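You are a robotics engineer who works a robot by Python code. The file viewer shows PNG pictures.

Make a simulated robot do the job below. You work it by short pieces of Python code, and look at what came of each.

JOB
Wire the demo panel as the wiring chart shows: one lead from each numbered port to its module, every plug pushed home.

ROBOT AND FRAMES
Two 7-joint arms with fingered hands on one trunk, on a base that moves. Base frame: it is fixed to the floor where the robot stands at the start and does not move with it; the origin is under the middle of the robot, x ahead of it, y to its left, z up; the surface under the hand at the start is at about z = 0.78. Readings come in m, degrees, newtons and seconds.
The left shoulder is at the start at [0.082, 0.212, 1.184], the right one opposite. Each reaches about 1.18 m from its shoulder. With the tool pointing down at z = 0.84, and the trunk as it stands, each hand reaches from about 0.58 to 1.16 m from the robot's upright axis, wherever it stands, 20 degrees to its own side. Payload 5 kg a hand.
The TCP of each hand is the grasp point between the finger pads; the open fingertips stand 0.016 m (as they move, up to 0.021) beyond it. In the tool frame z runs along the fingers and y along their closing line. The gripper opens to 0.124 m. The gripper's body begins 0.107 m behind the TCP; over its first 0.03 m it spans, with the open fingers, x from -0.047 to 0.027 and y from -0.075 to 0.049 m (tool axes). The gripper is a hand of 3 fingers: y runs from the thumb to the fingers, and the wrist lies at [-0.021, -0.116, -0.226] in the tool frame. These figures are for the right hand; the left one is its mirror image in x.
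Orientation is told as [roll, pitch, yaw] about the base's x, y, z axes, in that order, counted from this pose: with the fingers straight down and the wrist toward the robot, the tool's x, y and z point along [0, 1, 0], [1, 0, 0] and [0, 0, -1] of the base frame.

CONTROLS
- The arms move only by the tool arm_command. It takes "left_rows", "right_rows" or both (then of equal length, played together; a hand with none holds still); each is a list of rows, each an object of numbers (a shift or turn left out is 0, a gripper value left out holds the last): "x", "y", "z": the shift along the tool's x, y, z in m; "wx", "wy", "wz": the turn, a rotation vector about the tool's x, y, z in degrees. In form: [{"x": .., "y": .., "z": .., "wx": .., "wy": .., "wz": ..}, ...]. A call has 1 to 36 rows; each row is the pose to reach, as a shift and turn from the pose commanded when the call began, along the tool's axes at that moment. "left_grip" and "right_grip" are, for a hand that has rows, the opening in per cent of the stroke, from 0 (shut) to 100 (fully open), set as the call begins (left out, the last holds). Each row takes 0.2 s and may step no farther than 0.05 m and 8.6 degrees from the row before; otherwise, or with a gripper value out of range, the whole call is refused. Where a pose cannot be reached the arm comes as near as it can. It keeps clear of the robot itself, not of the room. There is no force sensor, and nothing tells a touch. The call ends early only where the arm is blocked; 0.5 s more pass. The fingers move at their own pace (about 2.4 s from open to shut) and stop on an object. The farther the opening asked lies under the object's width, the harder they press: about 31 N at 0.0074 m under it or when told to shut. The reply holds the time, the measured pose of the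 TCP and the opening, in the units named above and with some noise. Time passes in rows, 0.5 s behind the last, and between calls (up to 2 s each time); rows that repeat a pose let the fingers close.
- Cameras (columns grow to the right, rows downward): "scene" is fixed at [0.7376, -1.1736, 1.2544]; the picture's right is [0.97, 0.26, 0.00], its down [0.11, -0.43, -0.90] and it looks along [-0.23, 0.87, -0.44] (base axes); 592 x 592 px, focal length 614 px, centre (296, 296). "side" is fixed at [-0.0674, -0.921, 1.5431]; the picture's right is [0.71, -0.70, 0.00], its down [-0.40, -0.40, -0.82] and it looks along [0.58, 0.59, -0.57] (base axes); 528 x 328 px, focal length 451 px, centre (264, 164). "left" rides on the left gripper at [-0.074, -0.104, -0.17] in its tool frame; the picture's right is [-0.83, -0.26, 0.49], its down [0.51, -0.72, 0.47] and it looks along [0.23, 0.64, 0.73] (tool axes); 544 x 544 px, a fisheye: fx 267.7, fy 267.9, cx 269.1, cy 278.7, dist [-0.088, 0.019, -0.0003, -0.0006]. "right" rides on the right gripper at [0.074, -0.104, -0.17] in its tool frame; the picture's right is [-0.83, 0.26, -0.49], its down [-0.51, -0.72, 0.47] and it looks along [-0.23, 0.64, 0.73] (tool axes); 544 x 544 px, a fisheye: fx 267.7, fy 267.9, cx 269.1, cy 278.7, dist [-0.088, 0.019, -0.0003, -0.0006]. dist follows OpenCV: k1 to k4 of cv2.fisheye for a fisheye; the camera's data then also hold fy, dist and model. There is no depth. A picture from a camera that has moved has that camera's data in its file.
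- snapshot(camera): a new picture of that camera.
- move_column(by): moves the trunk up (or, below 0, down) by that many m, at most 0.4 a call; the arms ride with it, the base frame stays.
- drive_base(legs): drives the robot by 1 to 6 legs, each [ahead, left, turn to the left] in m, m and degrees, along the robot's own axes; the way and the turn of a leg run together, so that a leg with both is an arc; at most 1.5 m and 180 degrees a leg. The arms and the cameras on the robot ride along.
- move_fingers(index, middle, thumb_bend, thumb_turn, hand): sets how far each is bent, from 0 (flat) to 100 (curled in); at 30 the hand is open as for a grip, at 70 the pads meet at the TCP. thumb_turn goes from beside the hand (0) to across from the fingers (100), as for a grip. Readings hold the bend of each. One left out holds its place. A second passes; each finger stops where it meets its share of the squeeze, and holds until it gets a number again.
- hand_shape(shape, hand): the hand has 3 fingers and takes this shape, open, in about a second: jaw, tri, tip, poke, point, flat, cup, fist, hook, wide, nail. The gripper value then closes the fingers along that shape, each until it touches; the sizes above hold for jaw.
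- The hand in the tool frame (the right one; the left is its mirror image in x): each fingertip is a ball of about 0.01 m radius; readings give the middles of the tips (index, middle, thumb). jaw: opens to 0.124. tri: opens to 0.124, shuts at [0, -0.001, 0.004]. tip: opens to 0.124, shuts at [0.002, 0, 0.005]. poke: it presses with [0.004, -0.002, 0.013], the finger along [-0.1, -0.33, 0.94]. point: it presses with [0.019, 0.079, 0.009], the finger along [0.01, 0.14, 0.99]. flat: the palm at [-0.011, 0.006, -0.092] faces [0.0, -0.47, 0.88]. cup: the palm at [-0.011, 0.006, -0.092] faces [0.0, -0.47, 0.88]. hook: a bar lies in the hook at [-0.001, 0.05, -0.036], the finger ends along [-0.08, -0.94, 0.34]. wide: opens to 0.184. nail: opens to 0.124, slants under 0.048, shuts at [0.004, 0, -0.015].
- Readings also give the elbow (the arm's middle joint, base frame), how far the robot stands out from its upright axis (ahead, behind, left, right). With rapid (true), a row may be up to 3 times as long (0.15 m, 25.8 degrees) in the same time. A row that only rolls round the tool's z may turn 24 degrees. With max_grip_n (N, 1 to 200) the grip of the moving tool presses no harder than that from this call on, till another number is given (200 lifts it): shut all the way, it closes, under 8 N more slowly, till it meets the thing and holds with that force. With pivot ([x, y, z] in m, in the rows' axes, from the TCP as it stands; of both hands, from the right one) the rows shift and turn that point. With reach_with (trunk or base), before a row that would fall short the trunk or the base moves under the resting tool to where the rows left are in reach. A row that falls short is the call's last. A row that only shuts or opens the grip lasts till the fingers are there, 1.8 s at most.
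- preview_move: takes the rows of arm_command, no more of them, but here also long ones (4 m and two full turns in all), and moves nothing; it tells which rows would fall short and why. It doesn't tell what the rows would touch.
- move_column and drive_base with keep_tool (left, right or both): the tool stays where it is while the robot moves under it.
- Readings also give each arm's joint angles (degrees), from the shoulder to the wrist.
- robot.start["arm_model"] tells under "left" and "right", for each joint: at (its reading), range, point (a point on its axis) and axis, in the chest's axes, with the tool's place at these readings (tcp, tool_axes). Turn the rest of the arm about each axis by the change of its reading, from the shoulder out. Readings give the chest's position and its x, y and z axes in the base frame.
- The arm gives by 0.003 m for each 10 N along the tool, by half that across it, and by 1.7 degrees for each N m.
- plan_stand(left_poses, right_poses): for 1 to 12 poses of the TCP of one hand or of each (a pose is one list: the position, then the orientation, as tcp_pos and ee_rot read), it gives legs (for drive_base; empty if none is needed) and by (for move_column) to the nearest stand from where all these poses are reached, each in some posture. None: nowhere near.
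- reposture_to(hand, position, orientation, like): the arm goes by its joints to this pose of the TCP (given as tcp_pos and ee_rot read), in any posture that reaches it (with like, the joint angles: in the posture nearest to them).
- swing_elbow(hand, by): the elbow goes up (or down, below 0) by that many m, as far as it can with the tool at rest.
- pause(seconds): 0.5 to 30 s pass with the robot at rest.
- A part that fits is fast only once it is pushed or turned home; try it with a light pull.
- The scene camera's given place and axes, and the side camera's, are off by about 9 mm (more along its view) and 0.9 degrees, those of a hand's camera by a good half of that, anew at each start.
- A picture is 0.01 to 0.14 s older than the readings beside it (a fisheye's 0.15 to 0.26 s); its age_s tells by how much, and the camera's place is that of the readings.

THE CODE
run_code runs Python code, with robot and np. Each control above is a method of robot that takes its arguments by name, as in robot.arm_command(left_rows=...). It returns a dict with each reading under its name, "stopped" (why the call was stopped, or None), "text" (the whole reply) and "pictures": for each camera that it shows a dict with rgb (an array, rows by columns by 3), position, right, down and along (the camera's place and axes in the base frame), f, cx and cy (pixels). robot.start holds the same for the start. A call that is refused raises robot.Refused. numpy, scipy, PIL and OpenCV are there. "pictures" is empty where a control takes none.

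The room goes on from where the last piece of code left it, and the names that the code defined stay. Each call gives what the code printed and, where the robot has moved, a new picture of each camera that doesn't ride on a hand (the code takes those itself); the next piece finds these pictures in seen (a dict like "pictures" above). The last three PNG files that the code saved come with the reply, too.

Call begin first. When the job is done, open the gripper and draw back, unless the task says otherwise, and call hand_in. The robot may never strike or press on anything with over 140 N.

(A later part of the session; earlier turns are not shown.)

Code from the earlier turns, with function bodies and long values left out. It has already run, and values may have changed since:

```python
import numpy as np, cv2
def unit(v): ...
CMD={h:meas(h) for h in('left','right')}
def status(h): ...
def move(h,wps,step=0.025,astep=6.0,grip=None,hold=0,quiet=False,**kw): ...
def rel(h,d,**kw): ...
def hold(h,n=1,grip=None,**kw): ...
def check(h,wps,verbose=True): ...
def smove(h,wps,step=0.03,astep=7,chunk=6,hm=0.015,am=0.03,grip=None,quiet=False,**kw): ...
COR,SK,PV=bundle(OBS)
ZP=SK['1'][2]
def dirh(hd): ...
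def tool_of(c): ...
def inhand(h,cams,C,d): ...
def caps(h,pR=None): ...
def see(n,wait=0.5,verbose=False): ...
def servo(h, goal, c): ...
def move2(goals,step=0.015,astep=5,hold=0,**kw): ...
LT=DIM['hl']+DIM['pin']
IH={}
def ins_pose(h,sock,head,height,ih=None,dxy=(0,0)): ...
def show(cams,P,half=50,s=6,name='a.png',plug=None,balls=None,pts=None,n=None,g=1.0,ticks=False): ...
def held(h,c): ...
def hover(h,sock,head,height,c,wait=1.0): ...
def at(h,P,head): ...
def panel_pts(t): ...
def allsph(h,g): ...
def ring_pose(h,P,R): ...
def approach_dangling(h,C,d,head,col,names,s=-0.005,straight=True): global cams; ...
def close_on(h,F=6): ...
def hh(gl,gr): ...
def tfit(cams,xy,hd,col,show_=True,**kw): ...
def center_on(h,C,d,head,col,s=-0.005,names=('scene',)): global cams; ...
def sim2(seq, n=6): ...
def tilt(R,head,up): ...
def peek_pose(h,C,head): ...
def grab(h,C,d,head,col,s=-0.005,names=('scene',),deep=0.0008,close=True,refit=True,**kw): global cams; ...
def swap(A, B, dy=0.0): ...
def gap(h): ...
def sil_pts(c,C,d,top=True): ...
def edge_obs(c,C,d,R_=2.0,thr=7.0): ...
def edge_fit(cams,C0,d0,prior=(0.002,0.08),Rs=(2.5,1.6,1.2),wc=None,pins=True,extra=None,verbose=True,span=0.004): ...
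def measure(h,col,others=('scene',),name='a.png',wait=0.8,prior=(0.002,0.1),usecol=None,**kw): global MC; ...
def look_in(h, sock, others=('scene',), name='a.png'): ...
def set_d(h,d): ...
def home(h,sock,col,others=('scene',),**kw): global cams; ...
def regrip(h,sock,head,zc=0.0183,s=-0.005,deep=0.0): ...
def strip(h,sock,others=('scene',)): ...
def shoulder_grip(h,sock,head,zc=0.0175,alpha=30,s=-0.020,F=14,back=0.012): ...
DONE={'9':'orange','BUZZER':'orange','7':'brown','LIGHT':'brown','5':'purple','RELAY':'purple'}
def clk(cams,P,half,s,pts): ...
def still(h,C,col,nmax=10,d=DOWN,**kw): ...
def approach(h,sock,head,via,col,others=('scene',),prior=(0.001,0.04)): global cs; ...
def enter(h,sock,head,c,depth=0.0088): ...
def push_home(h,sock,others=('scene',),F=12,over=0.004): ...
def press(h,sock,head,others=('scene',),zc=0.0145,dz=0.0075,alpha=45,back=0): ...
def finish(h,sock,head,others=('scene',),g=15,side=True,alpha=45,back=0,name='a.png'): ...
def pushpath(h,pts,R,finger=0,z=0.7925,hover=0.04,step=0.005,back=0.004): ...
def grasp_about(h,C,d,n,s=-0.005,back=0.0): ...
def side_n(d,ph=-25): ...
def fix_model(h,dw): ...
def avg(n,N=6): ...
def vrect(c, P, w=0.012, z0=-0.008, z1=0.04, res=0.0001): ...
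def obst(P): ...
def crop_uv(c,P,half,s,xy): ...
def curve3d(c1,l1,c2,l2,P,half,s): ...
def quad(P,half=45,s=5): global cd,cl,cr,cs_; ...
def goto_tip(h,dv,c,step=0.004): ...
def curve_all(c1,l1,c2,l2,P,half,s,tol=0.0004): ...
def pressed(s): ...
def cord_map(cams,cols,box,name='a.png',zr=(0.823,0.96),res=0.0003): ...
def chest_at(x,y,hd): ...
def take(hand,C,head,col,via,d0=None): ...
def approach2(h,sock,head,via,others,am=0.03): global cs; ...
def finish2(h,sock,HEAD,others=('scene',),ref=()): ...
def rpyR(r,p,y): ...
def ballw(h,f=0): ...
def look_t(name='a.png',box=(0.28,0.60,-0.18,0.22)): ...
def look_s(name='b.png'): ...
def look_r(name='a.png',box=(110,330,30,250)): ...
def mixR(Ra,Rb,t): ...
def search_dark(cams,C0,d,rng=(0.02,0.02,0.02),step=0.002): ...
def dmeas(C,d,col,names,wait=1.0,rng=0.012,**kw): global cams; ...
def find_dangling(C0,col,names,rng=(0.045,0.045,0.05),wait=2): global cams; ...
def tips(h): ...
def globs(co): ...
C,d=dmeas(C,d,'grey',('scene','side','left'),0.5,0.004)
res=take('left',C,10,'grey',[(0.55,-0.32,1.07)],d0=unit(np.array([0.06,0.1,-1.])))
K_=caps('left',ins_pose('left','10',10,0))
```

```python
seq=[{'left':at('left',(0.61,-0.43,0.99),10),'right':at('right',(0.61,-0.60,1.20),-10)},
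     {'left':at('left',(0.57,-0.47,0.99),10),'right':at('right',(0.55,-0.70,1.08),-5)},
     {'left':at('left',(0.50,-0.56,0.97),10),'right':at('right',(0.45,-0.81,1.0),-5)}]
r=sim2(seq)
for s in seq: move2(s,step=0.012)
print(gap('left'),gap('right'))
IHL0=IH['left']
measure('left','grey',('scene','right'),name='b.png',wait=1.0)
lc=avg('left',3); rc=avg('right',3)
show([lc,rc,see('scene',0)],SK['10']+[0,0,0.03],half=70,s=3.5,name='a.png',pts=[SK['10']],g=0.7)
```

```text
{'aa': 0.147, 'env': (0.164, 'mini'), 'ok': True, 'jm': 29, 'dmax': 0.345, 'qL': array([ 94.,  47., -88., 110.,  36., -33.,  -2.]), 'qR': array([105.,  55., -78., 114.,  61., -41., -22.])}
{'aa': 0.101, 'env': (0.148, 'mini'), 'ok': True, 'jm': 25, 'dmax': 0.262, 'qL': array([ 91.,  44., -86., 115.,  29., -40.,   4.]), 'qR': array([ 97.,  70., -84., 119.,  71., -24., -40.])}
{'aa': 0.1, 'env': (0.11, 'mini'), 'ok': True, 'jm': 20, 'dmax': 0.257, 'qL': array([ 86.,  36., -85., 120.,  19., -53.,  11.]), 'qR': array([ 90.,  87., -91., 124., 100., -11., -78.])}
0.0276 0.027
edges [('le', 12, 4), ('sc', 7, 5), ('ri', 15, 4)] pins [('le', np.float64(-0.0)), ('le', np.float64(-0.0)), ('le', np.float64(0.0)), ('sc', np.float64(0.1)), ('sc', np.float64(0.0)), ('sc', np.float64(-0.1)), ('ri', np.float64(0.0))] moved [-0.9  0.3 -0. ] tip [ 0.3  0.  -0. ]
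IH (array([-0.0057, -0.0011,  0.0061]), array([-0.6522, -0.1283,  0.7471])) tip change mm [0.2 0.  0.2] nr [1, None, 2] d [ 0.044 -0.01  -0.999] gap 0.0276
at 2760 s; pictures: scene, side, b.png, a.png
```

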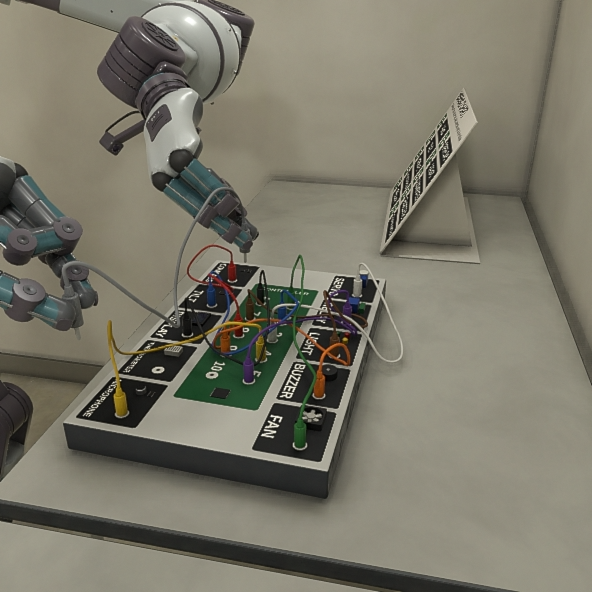

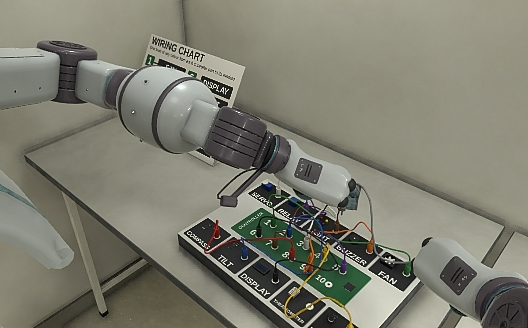

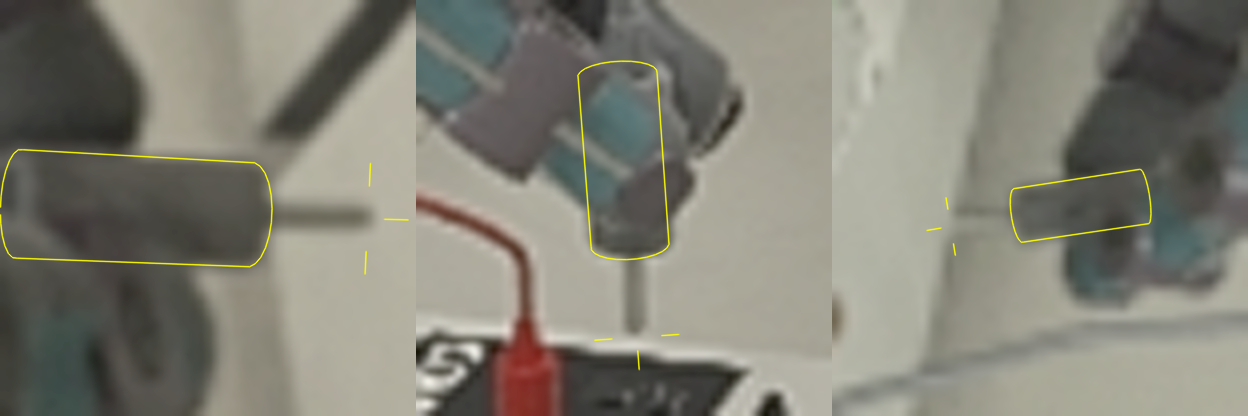

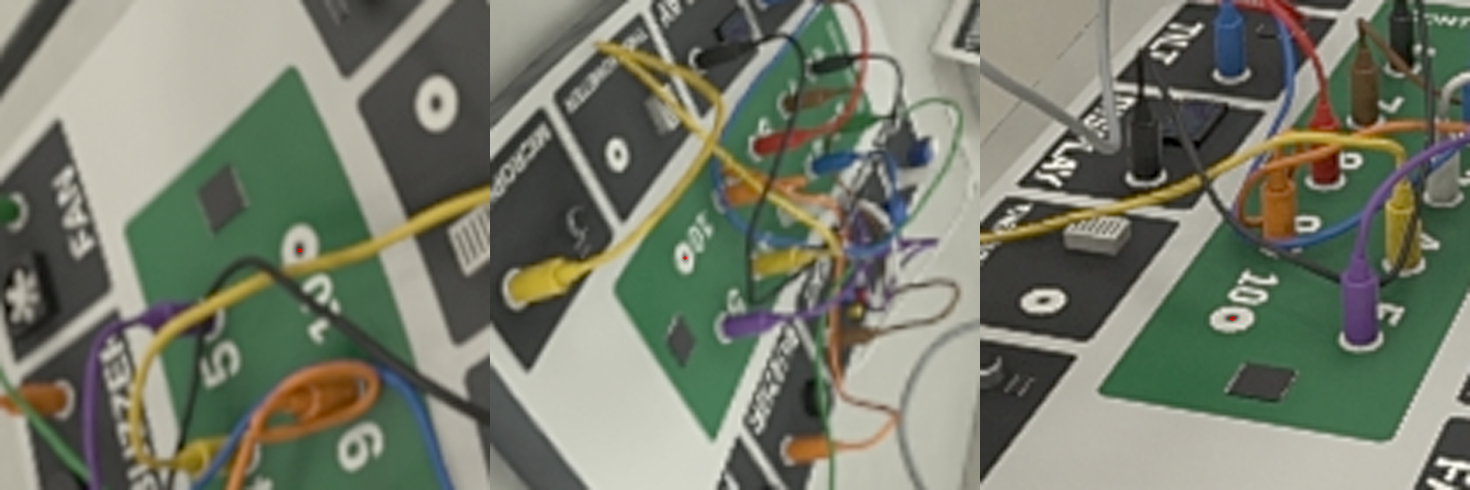

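```python
tipL=IH['left'][0]+IH['left'][1]*LT
dL=unit(np.array([-0.675,-0.14,0.724])); IH['left']=(tipL-dL*LT,dL)
P10=SK['10']
w=[at('left',(0.465,-0.61,0.92),10),at('left',(P10[0],P10[1]-0.028,ZP+0.03),10),at('left',(P10[0],P10[1]-0.024,ZP+0.014),10)]
print(check('left',w,verbose=False))
smove('left',w,step=0.008,hm=0.004)
cs=[see('left',0.6),see('scene',0),see('right',0)]
show(cs,P10+[0,-0.005,0.025],half=50,s=5,name='a.png',pts=[P10],g=0.7)
print(gap('left'),gap('right'))
```

```text
{'hand': (0.039, 'panel'), 'arm': (0.123, 'panel'), 'aa': 0.071, 'ok': True, 'q': array([ 74.,  30., -89., 114.,   2., -52.,  17.])}
left p [ 0.4542 -0.6068  0.8742] rpy [42.9, -8.0, -78.0] w 0.0078 q [73.7, 29.4, -89.2, 114.6, 2.4, -52.3, 16.2] elb [0.2323, -0.062, 1.0715]
   arm (0.124, 'panel') hand (0.041, 'panel') aa 0.125
0.0276 0.027
at 2766 s; pictures: scene, side, a.png
```

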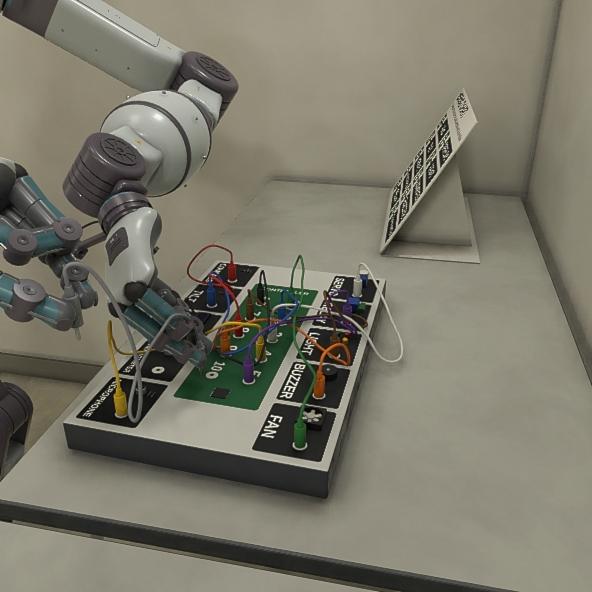

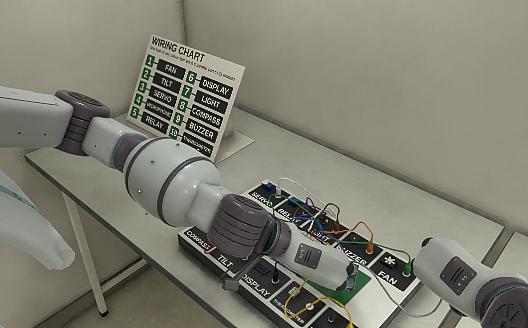

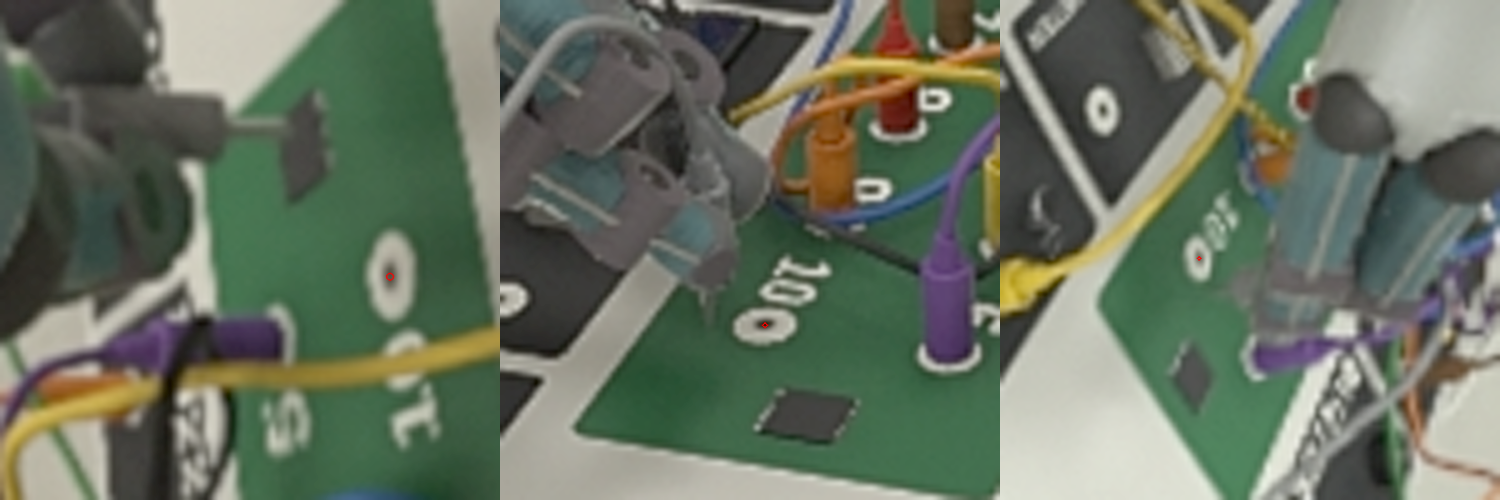

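```python
c=cs[0]
move('left',[servo('left',at('left',(P10[0],P10[1]-0.012,ZP+0.010),10),c),servo('left',at('left',(P10[0],P10[1]-0.002,ZP+0.007),10),c)],step=0.003,hold=1,quiet=True)
c=see('left',0.6); c=hover('left','10',10,0.004,c,wait=0.6); c=hover('left','10',10,0.002,c,wait=0.6)
show([c,see('scene',0),see('right',0)],P10+[0,0,0.025],half=50,s=5,name='b.png',pts=[P10],g=0.7)
cs=look_in('left','10',('scene','right'))
```

```text
tip-sock [-0.5  1.   4.6] d [ 0.001  0.002 -1.   ] w 0.0078 nr 2
tip-sock [ 0.4 -0.8  1.1] d [ 0.001 -0.008 -1.   ] w 0.0078 nr 1
model tip-sock [ 0.4 -0.8  1.1] nr 1 gap 0.0276
at 2772 s; pictures: scene, side, b.png, a.png
```

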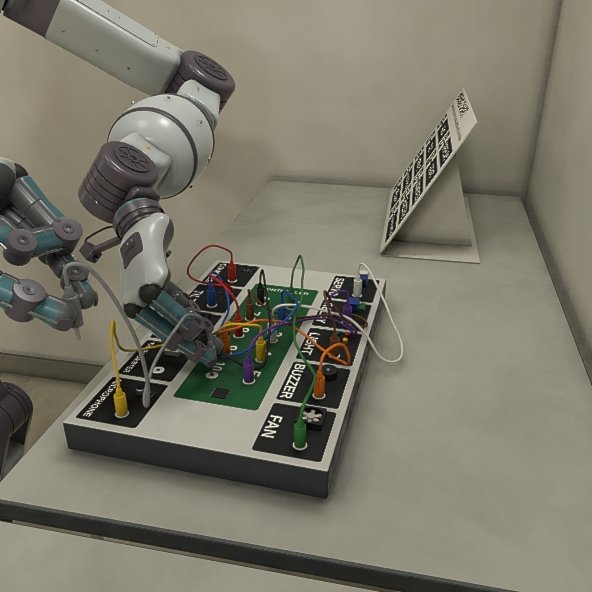

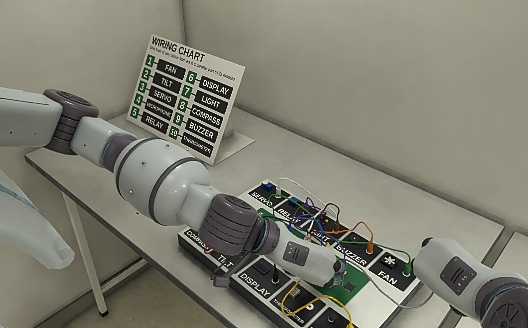

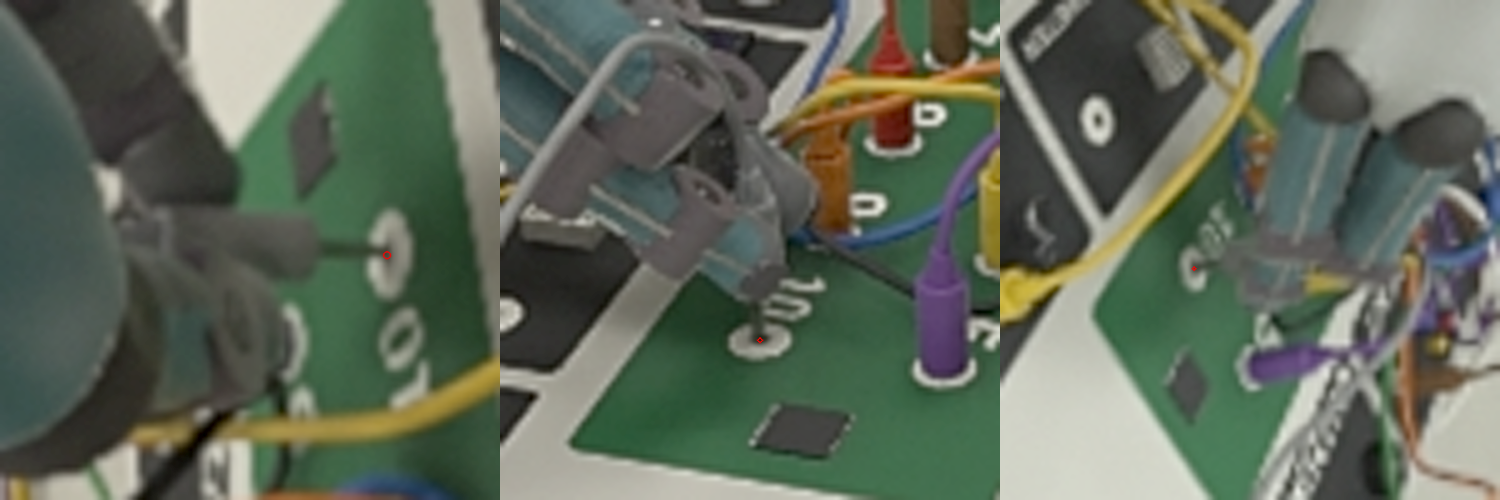

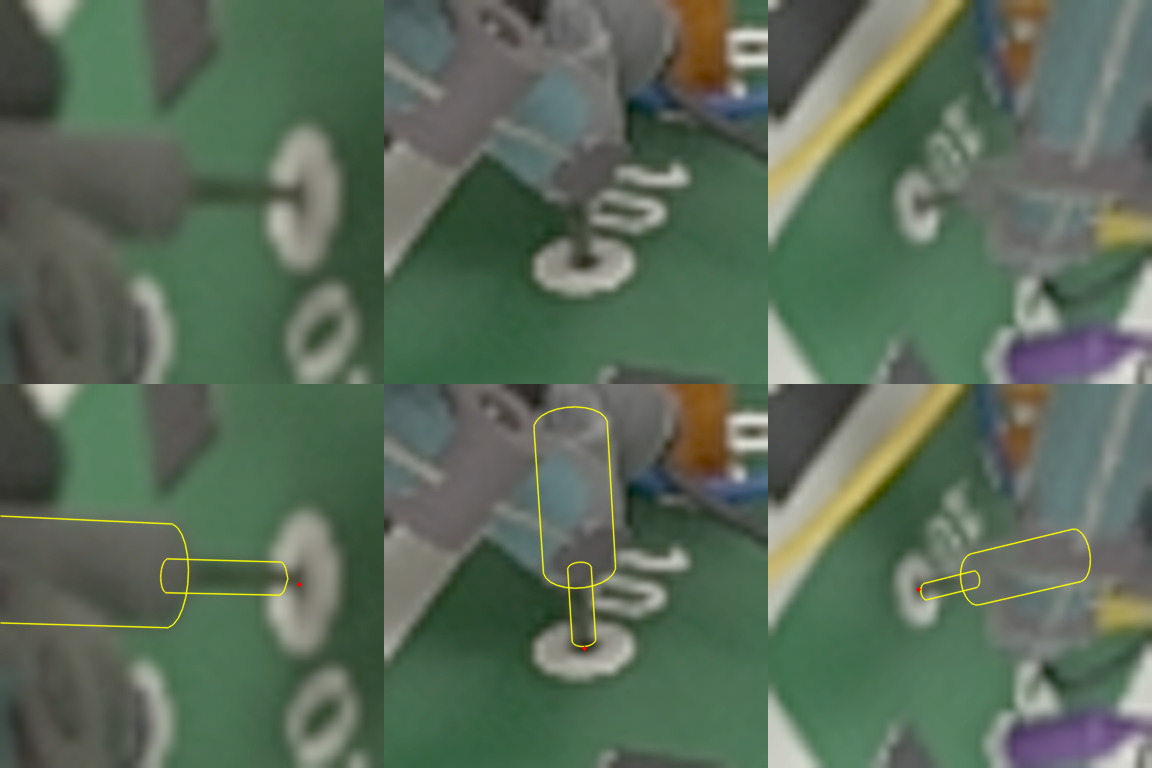

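```python
enter('left','10',10,cs[0]); cs=look_in('left','10',('scene','right'))
```

```text
model tip-sock [ 0.6 -1.2 -7.9] nr 1 gap 0.0287
at 2774 s; pictures: scene, side, a.png
```

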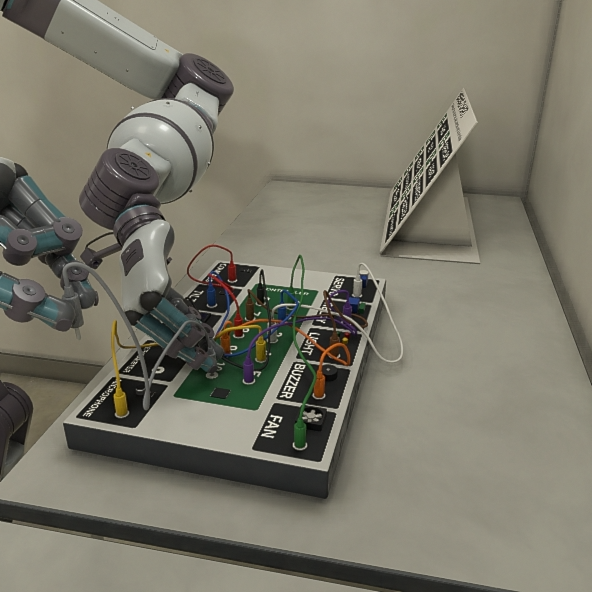

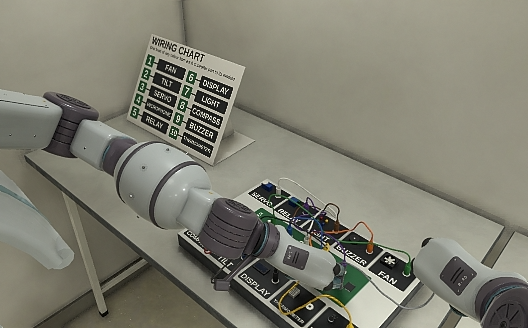

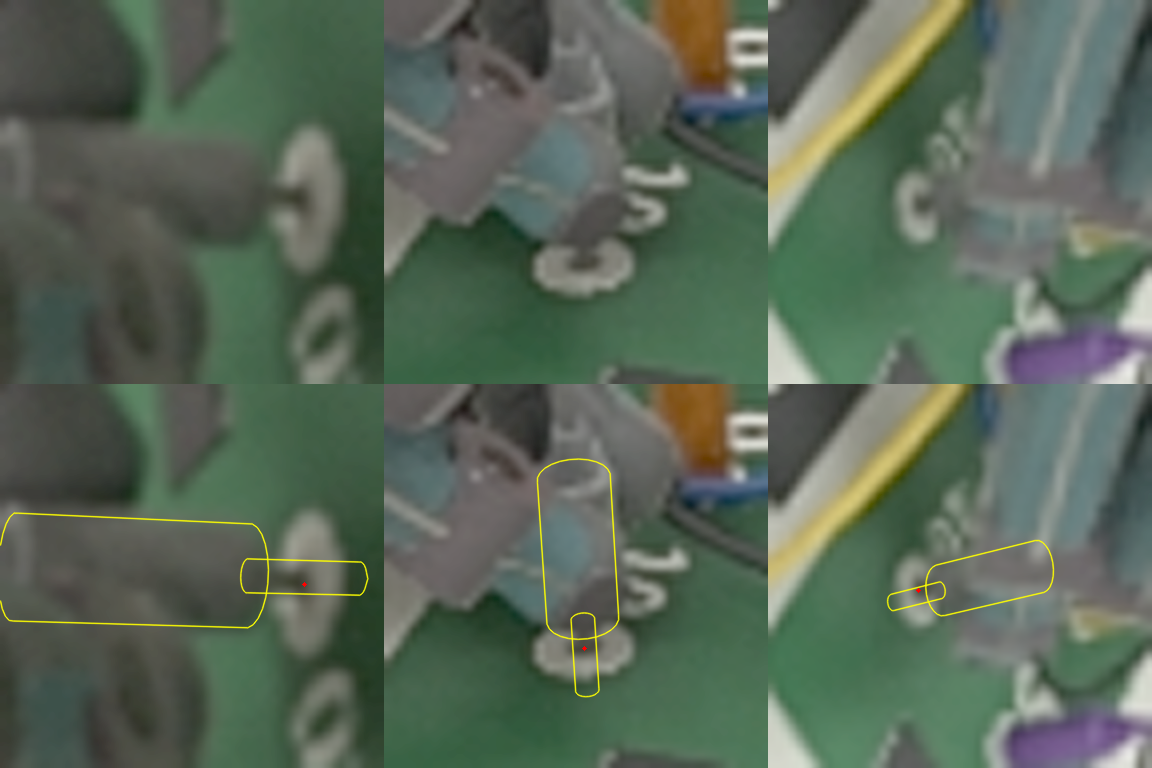

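```python
finish2('left','10',10,('scene',),('5',))
print(gap('right'))
```

```text
model tip [ -0.5  -0.3 -13.9] cmd-meas z -2.7 [-0.0023  0.0198  0.0056  0.     -0.0202  0.0023]
shoulder err [ 0.4  0.1 -0.6] 1
gap 0.021
model tip [ -0.2  -0.4 -10.8] cmd-meas z -3.1 [-0.0029  0.0102  0.0054 -0.0003 -0.0101  0.0025]
  pushed 6.0 lag 2.8
  pushed 8.5 lag 5.0
model tip [  0.1  -0.6 -16. ] cmd-meas z -6.4 [-0.0029  0.0102  0.0054  0.0013 -0.0099  0.0036]
model tip [  1.2   0.4 -14. ] cmd-meas z -2.4 [-0.0017  0.0191  0.0046  0.0013 -0.0211  0.0028]
model tip [  1.2   0.4 -14. ] cmd-meas z -2.4 [-0.0017  0.0191  0.0046  0.0013 -0.0211  0.0028]
shoulder err [ 0.4  0.2 -0.1] 1
gap 0.0207
model tip [  0.2  -0.7 -11.8] cmd-meas z -2.7 [-0.0045  0.0094  0.0058  0.0003 -0.0113  0.0043]
  pushed 6.0 lag 4.2
model tip [ -0.4  -1.6 -14.3] cmd-meas z -6.2 [-0.0045  0.0094  0.0058  0.0015 -0.0101  0.0028]
model tip [  1.3  -0.8 -13.7] cmd-meas z -1.5 [-0.0022  0.0202  0.0051 -0.0006 -0.0201  0.0028]
0.027299999999999998
at 2804 s; pictures: scene, side, b.png, c.png, a.png
```

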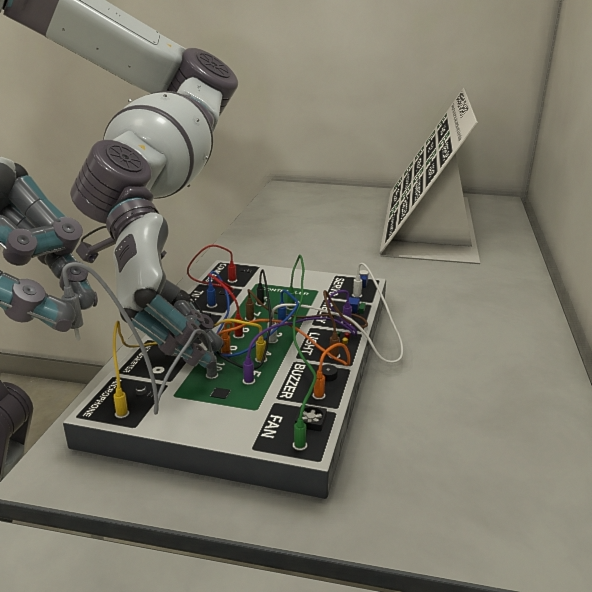

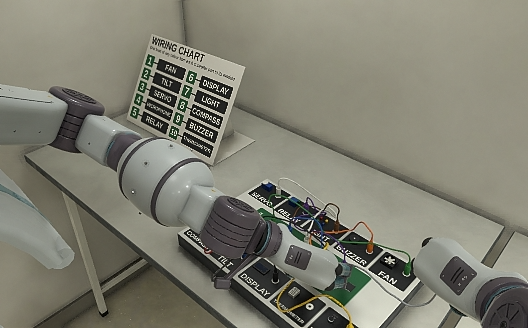

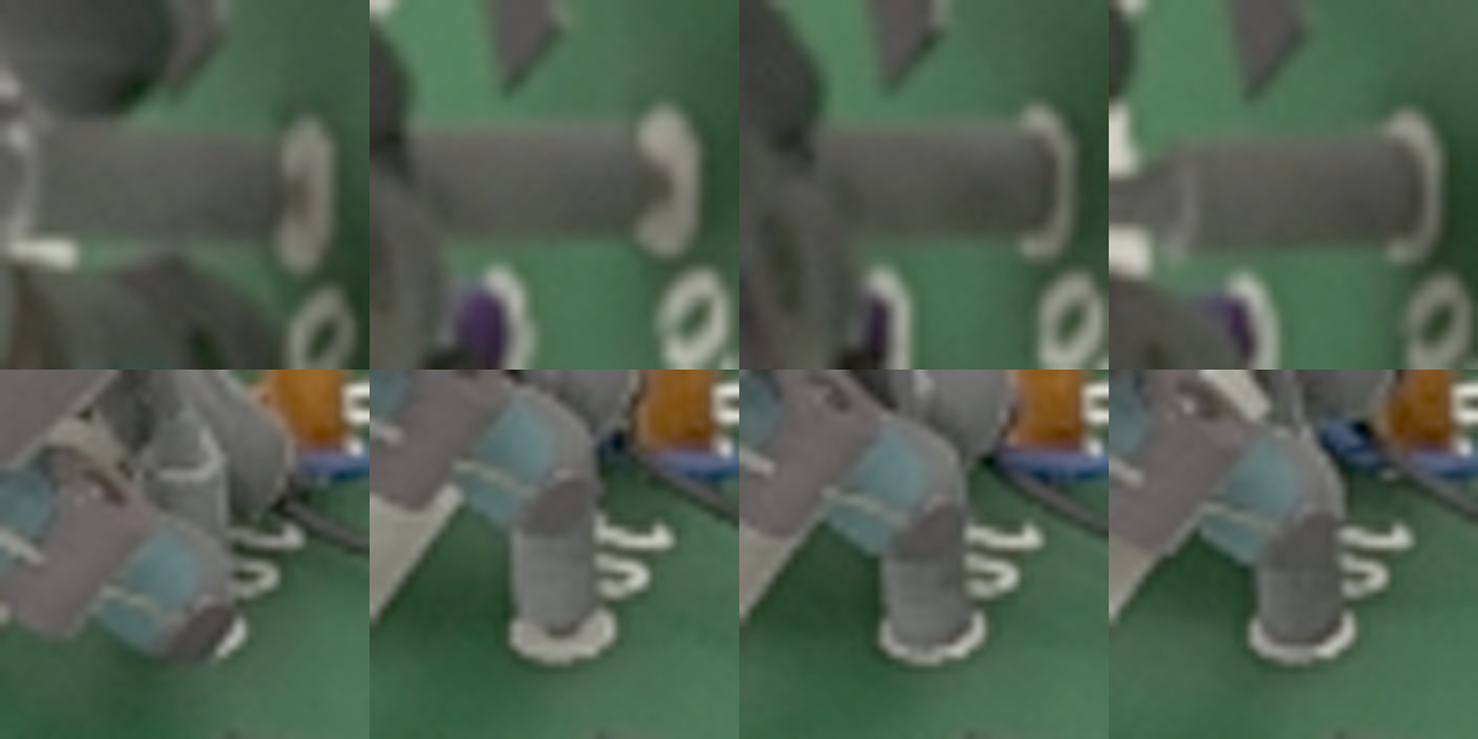

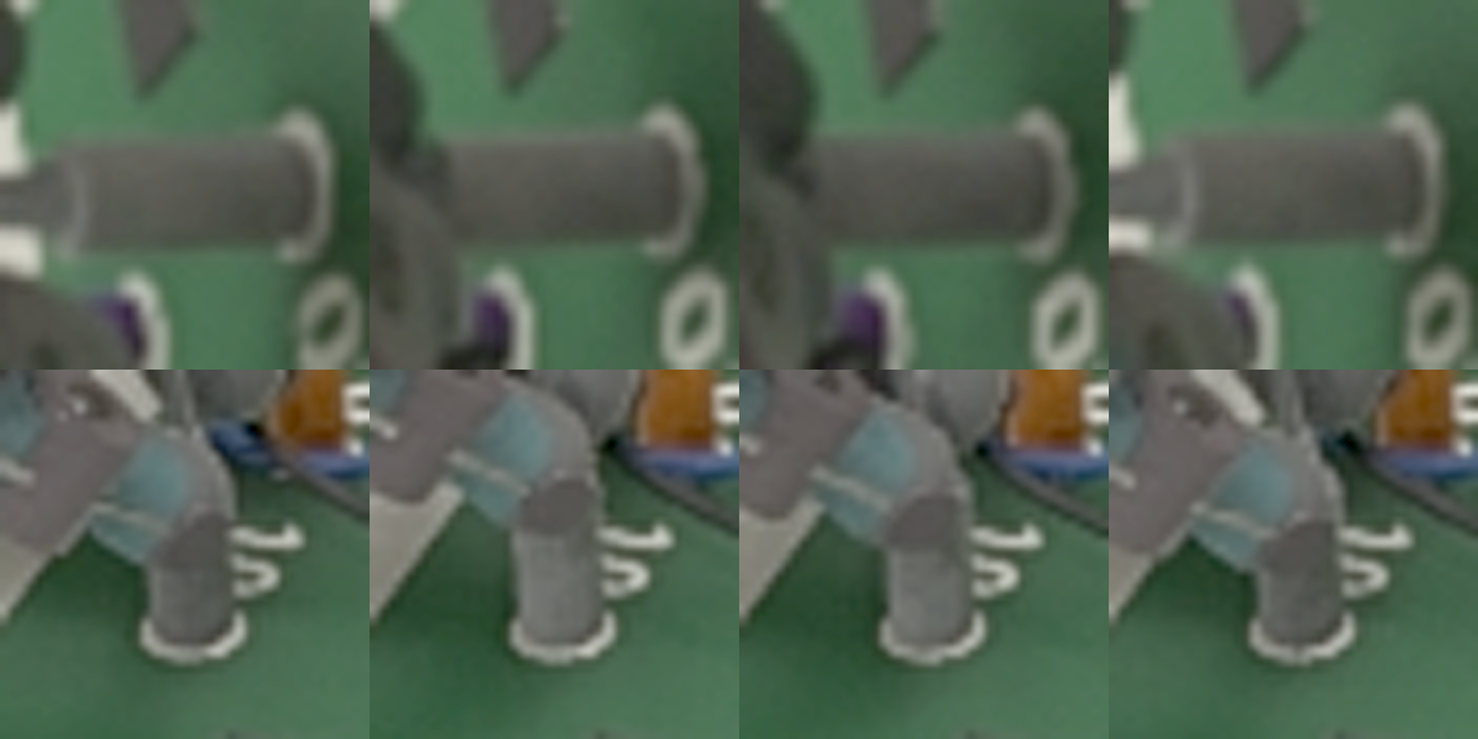

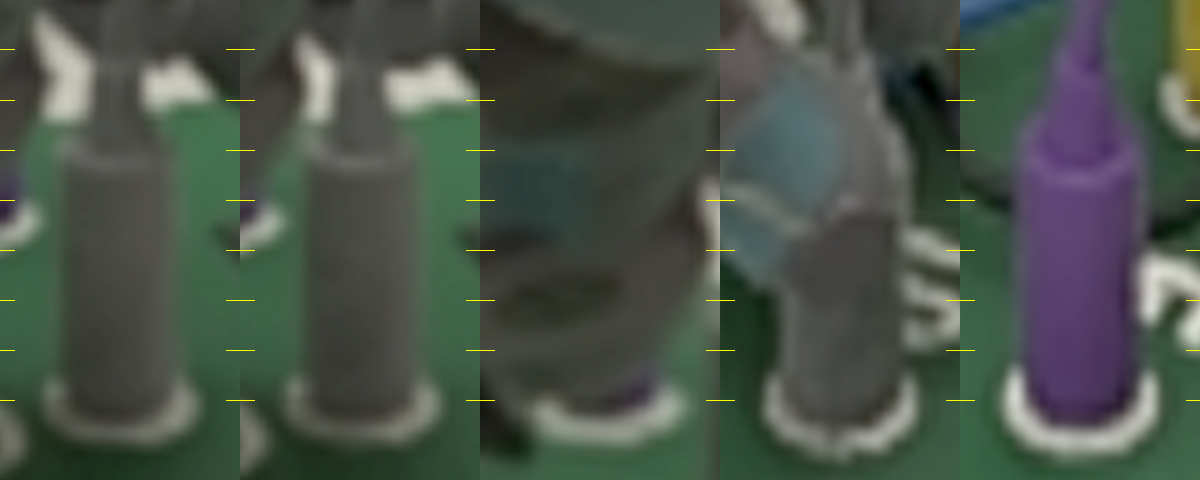

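```python
DONE['10']='grey'
g=(CMD['left'][0]-dirh(10)*0.05+[0,0,0.028],CMD['left'][1])
print(check('left',[g],verbose=False))
move('left',[g],step=0.005,quiet=True)
lc=avg('left',3); rc=avg('right',3); sc=avg('scene',3); sd=avg('side',3)
show([lc,rc,sc,sd],SK['10']+[-0.03,-0.03,0.04],half=85,s=3.3,name='a.png',g=0.7,n=2)
```

```text
{'hand': (0.041, 'panel'), 'arm': (0.13, 'panel'), 'aa': 0.138, 'ok': True, 'q': array([ 73.,  32., -91., 122.,  -0., -59.,  15.])}
at 2807 s; pictures: scene, side, a.png
```

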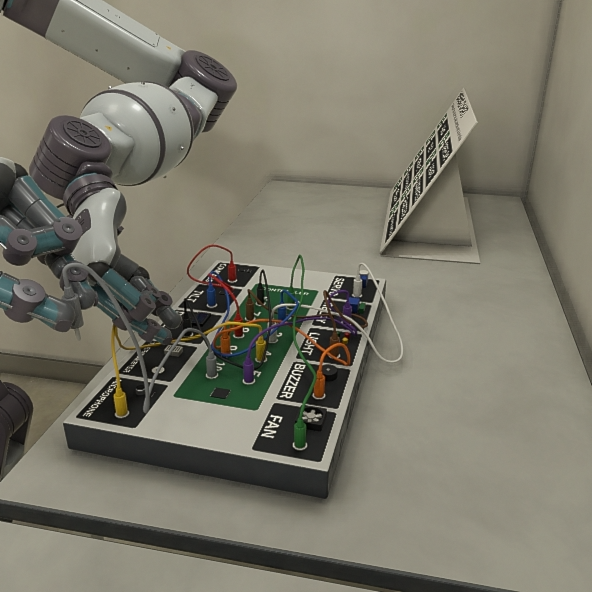

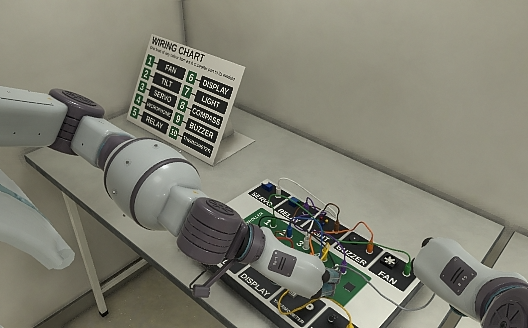

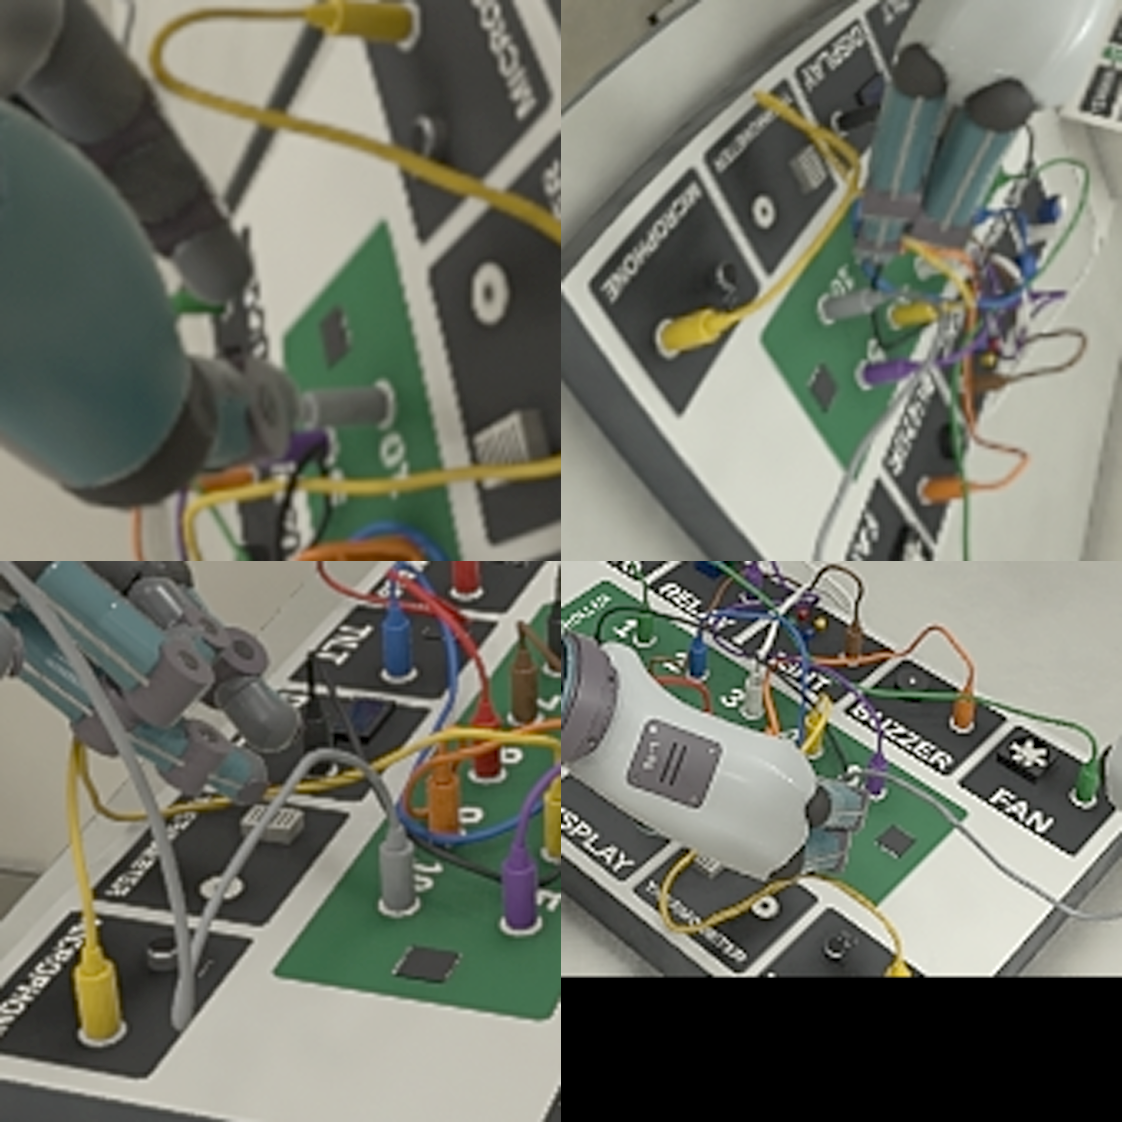

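```python
rel('left',[0.0,0.01,0.09],step=0.012,quiet=True)
seq=[{'left':at('left',(0.46,-0.42,1.02),10),'right':at('right',(0.50,-0.78,1.0),-5)},
     {'left':at('left',(0.47,-0.36,1.0),0),'right':at('right',(0.54,-0.68,1.0),-10)},
     {'left':at('left',(0.47,-0.36,0.98),0),'right':at('right',(0.43,-0.60,0.965),-10)},
     {'left':at('left',(0.47,-0.36,0.98),0),'right':ins_pose('right','THERMOMETER',-10,0.0)}]
r=sim2(seq)
```

```text
{'aa': 0.113, 'env': (0.097, 'mini'), 'ok': True, 'jm': 11, 'dmax': 0.363, 'qL': array([ 91.,  55., -83., 133.,  30., -50.,   4.]), 'qR': array([ 89.,  80., -88., 119.,  86., -13., -63.])}
{'aa': 0.183, 'env': (0.103, 'mini'), 'ok': True, 'jm': 11, 'dmax': 0.357, 'qL': array([ 95.,  65., -90., 129.,  45., -30., -16.]), 'qR': array([ 81.,  67., -76., 120.,  41., -26., -18.])}
{'aa': 0.098, 'env': (0.112, 'mini'), 'ok': True, 'jm': 9, 'dmax': 0.311, 'qL': array([ 92.,  64., -90., 128.,  42., -29., -15.]), 'qR': array([ 66.,  64., -70., 135.,  17., -39.,  -1.])}
{'aa': 0.105, 'env': (0.022, 'panel'), 'ok': True, 'jm': 10, 'dmax': 0.298, 'qL': array([ 92.,  64., -90., 128.,  42., -29., -15.]), 'qR': array([ 48.,  59., -70., 129.,  -7., -33.,   7.])}
at 2809 s; pictures: scene, side
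```

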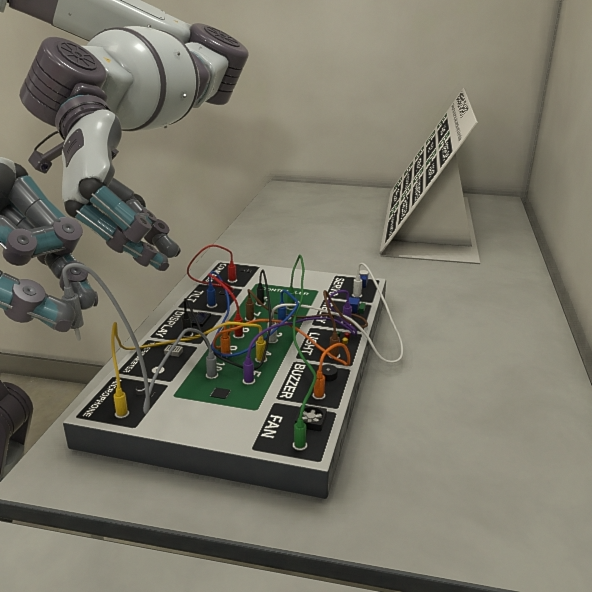

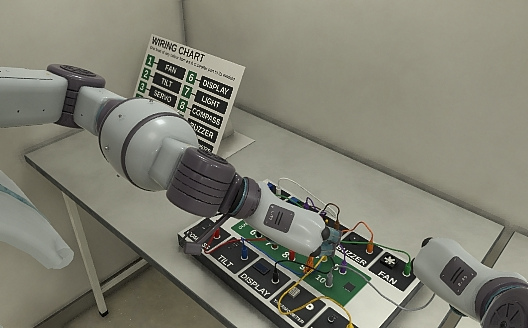

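```python
for s in seq[:3]: move2(s,step=0.012)
status('right'); print(gap('right'))
hold('right',3)
MC=[avg('right',4),avg('scene',4),avg('left',4)]
for c,n in zip(MC,('right','scene','left')):
    c['occ']=np.vstack([caps(h_,tool_of(c) if h_==n else None) for h_ in CMD])
Cm,dm=held('right',MC[0])
Pm=Cm+dm*0.008
show(MC,Pm,28,9,'a.png',plug=(Cm,dm),g=0.7,ticks=True,n=3)
C1,d1=edge_fit(MC,Cm,dm,prior=(0.002,0.1),wc={'left':0.5})
print(inhand('right',MC,C1,d1),IH['right'],d1)
show(MC,Pm,28,9,'b.png',plug=(C1,d1),g=0.7,ticks=True,n=3)
```

```text
right p [ 0.4276 -0.5997  1.0018] rpy [-48.5, -8.9, 78.6] w 0.0069 q [66.7, 63.9, -70.7, 135.1, 16.4, -38.5, 0.3] elb [0.0527, -1.1029, 1.1702]
0.0284
edges [('ri', 11, 4), ('sc', 14, 5), ('le', 8, 4)] pins [('ri', np.float64(0.0)), ('ri', np.float64(-0.0)), ('ri', np.float64(0.0)), ('sc', np.float64(0.0)), ('sc', np.float64(-0.0)), ('sc', np.float64(0.1)), ('le', np.float64(0.1)), ('le', np.float64(0.1)), ('le', np.float64(0.2))] moved [ 0.   0.5 -0.3] tip [-0.2  0.3 -0.3]
(array([ 0.0055, -0.0011,  0.0067]), array([ 0.7457, -0.1562,  0.6477])) (array([ 0.0052, -0.0015,  0.0065]), array([ 0.7426, -0.1493,  0.6529])) [-0.0096  0.0027 -0.9999]
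at 2819 s; pictures: scene, side, a.png, b.png
```

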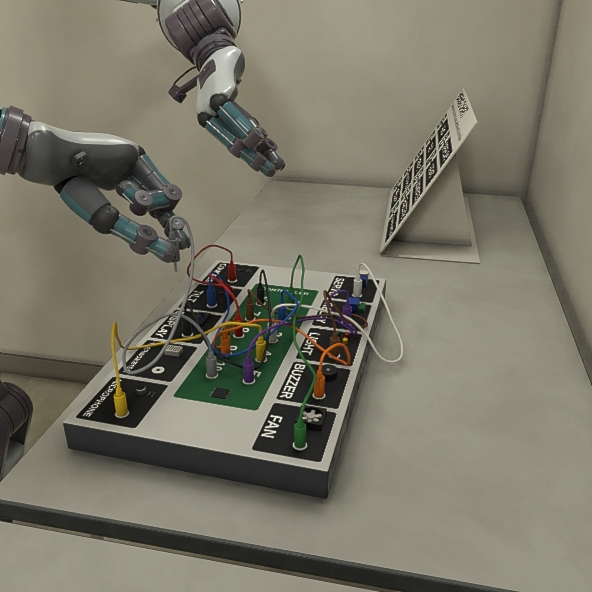

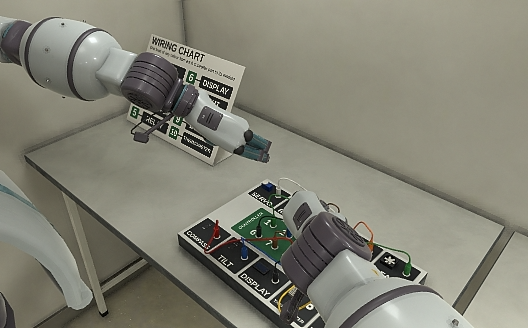

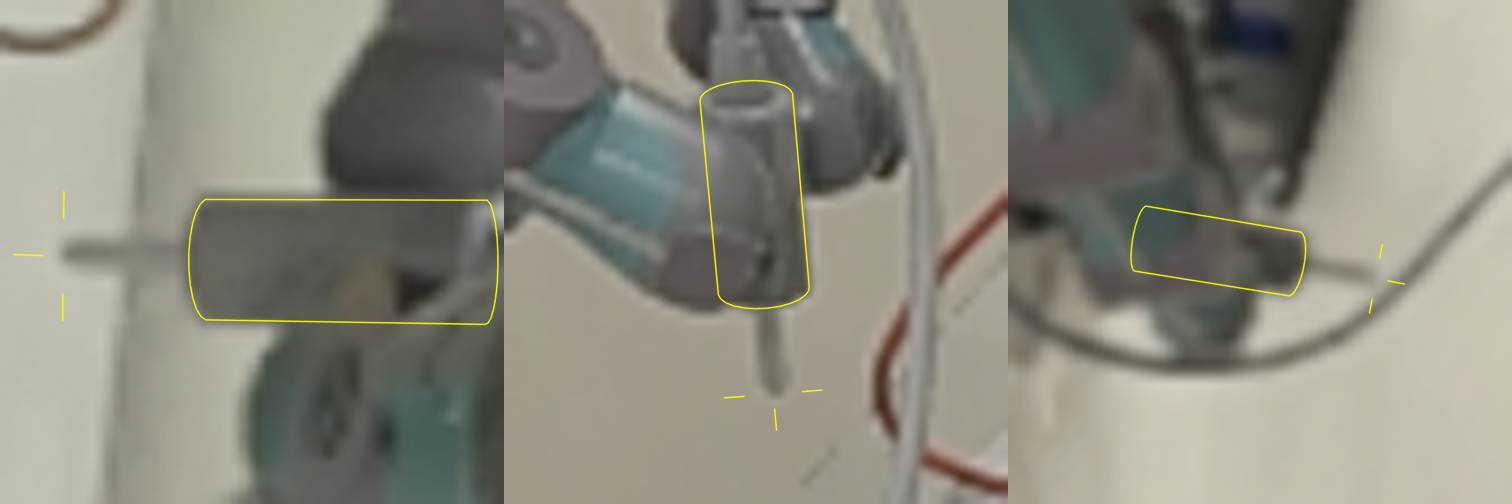

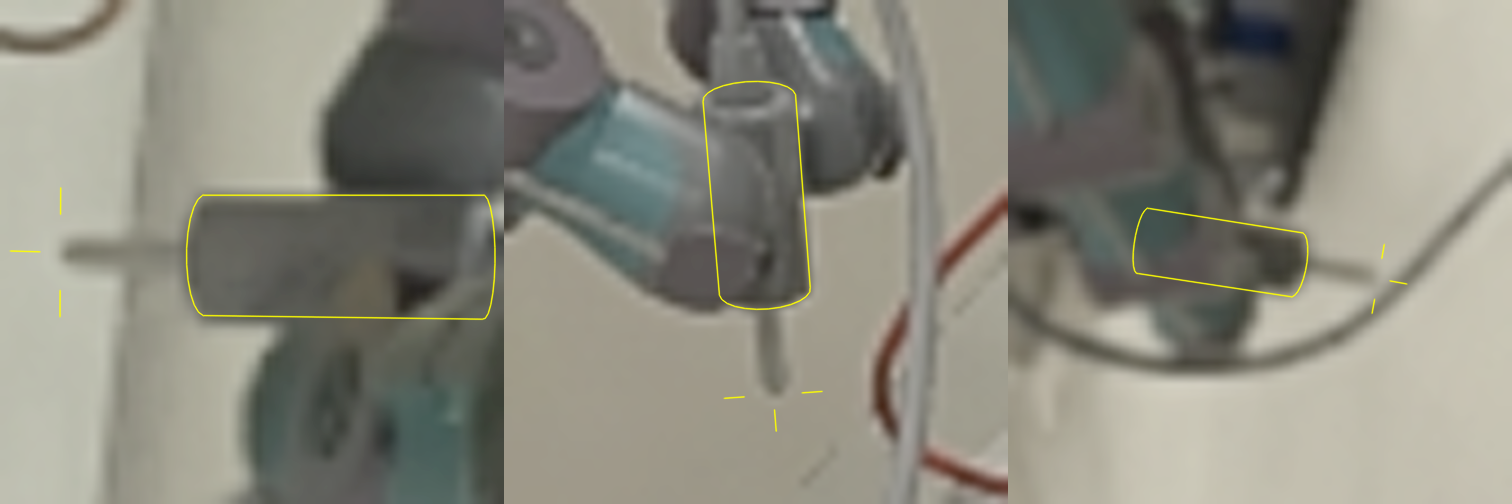

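```python
IH['right']=inhand('right',MC,C1,d1)
PT=SK['THERMOMETER']
w=[at('right',(0.405,-0.583,0.91),-10),at('right',(PT[0]+0.006,PT[1]+0.007,ZP+0.03),-10)]
print(check('right',w,verbose=False))
smove('right',w,step=0.008,hm=0.004)
cs=[see('right',0.6),see('scene',0),see('left',0)]
show(cs,PT+[0,-0.01,0.03],half=75,s=3.5,name='a.png',pts=[PT],g=0.7)
print(gap('right'))
```

```text
{'hand': (0.051, 'panel'), 'arm': (0.129, 'mini'), 'aa': 0.098, 'ok': True, 'q': array([ 52.,  60., -71., 131.,  -4., -35.,   7.])}
right p [ 0.3933 -0.5809  0.8922] rpy [-48.9, -9.3, 78.7] w 0.0069 q [52.8, 59.8, -71.6, 131.3, -4.4, -35.7, 7.7] elb [0.0284, -1.0836, 1.1064]
   arm (0.155, 'mini') hand (0.055, 'panel') aa 0.145
0.0284
at 2824 s; pictures: scene, side, a.png
```

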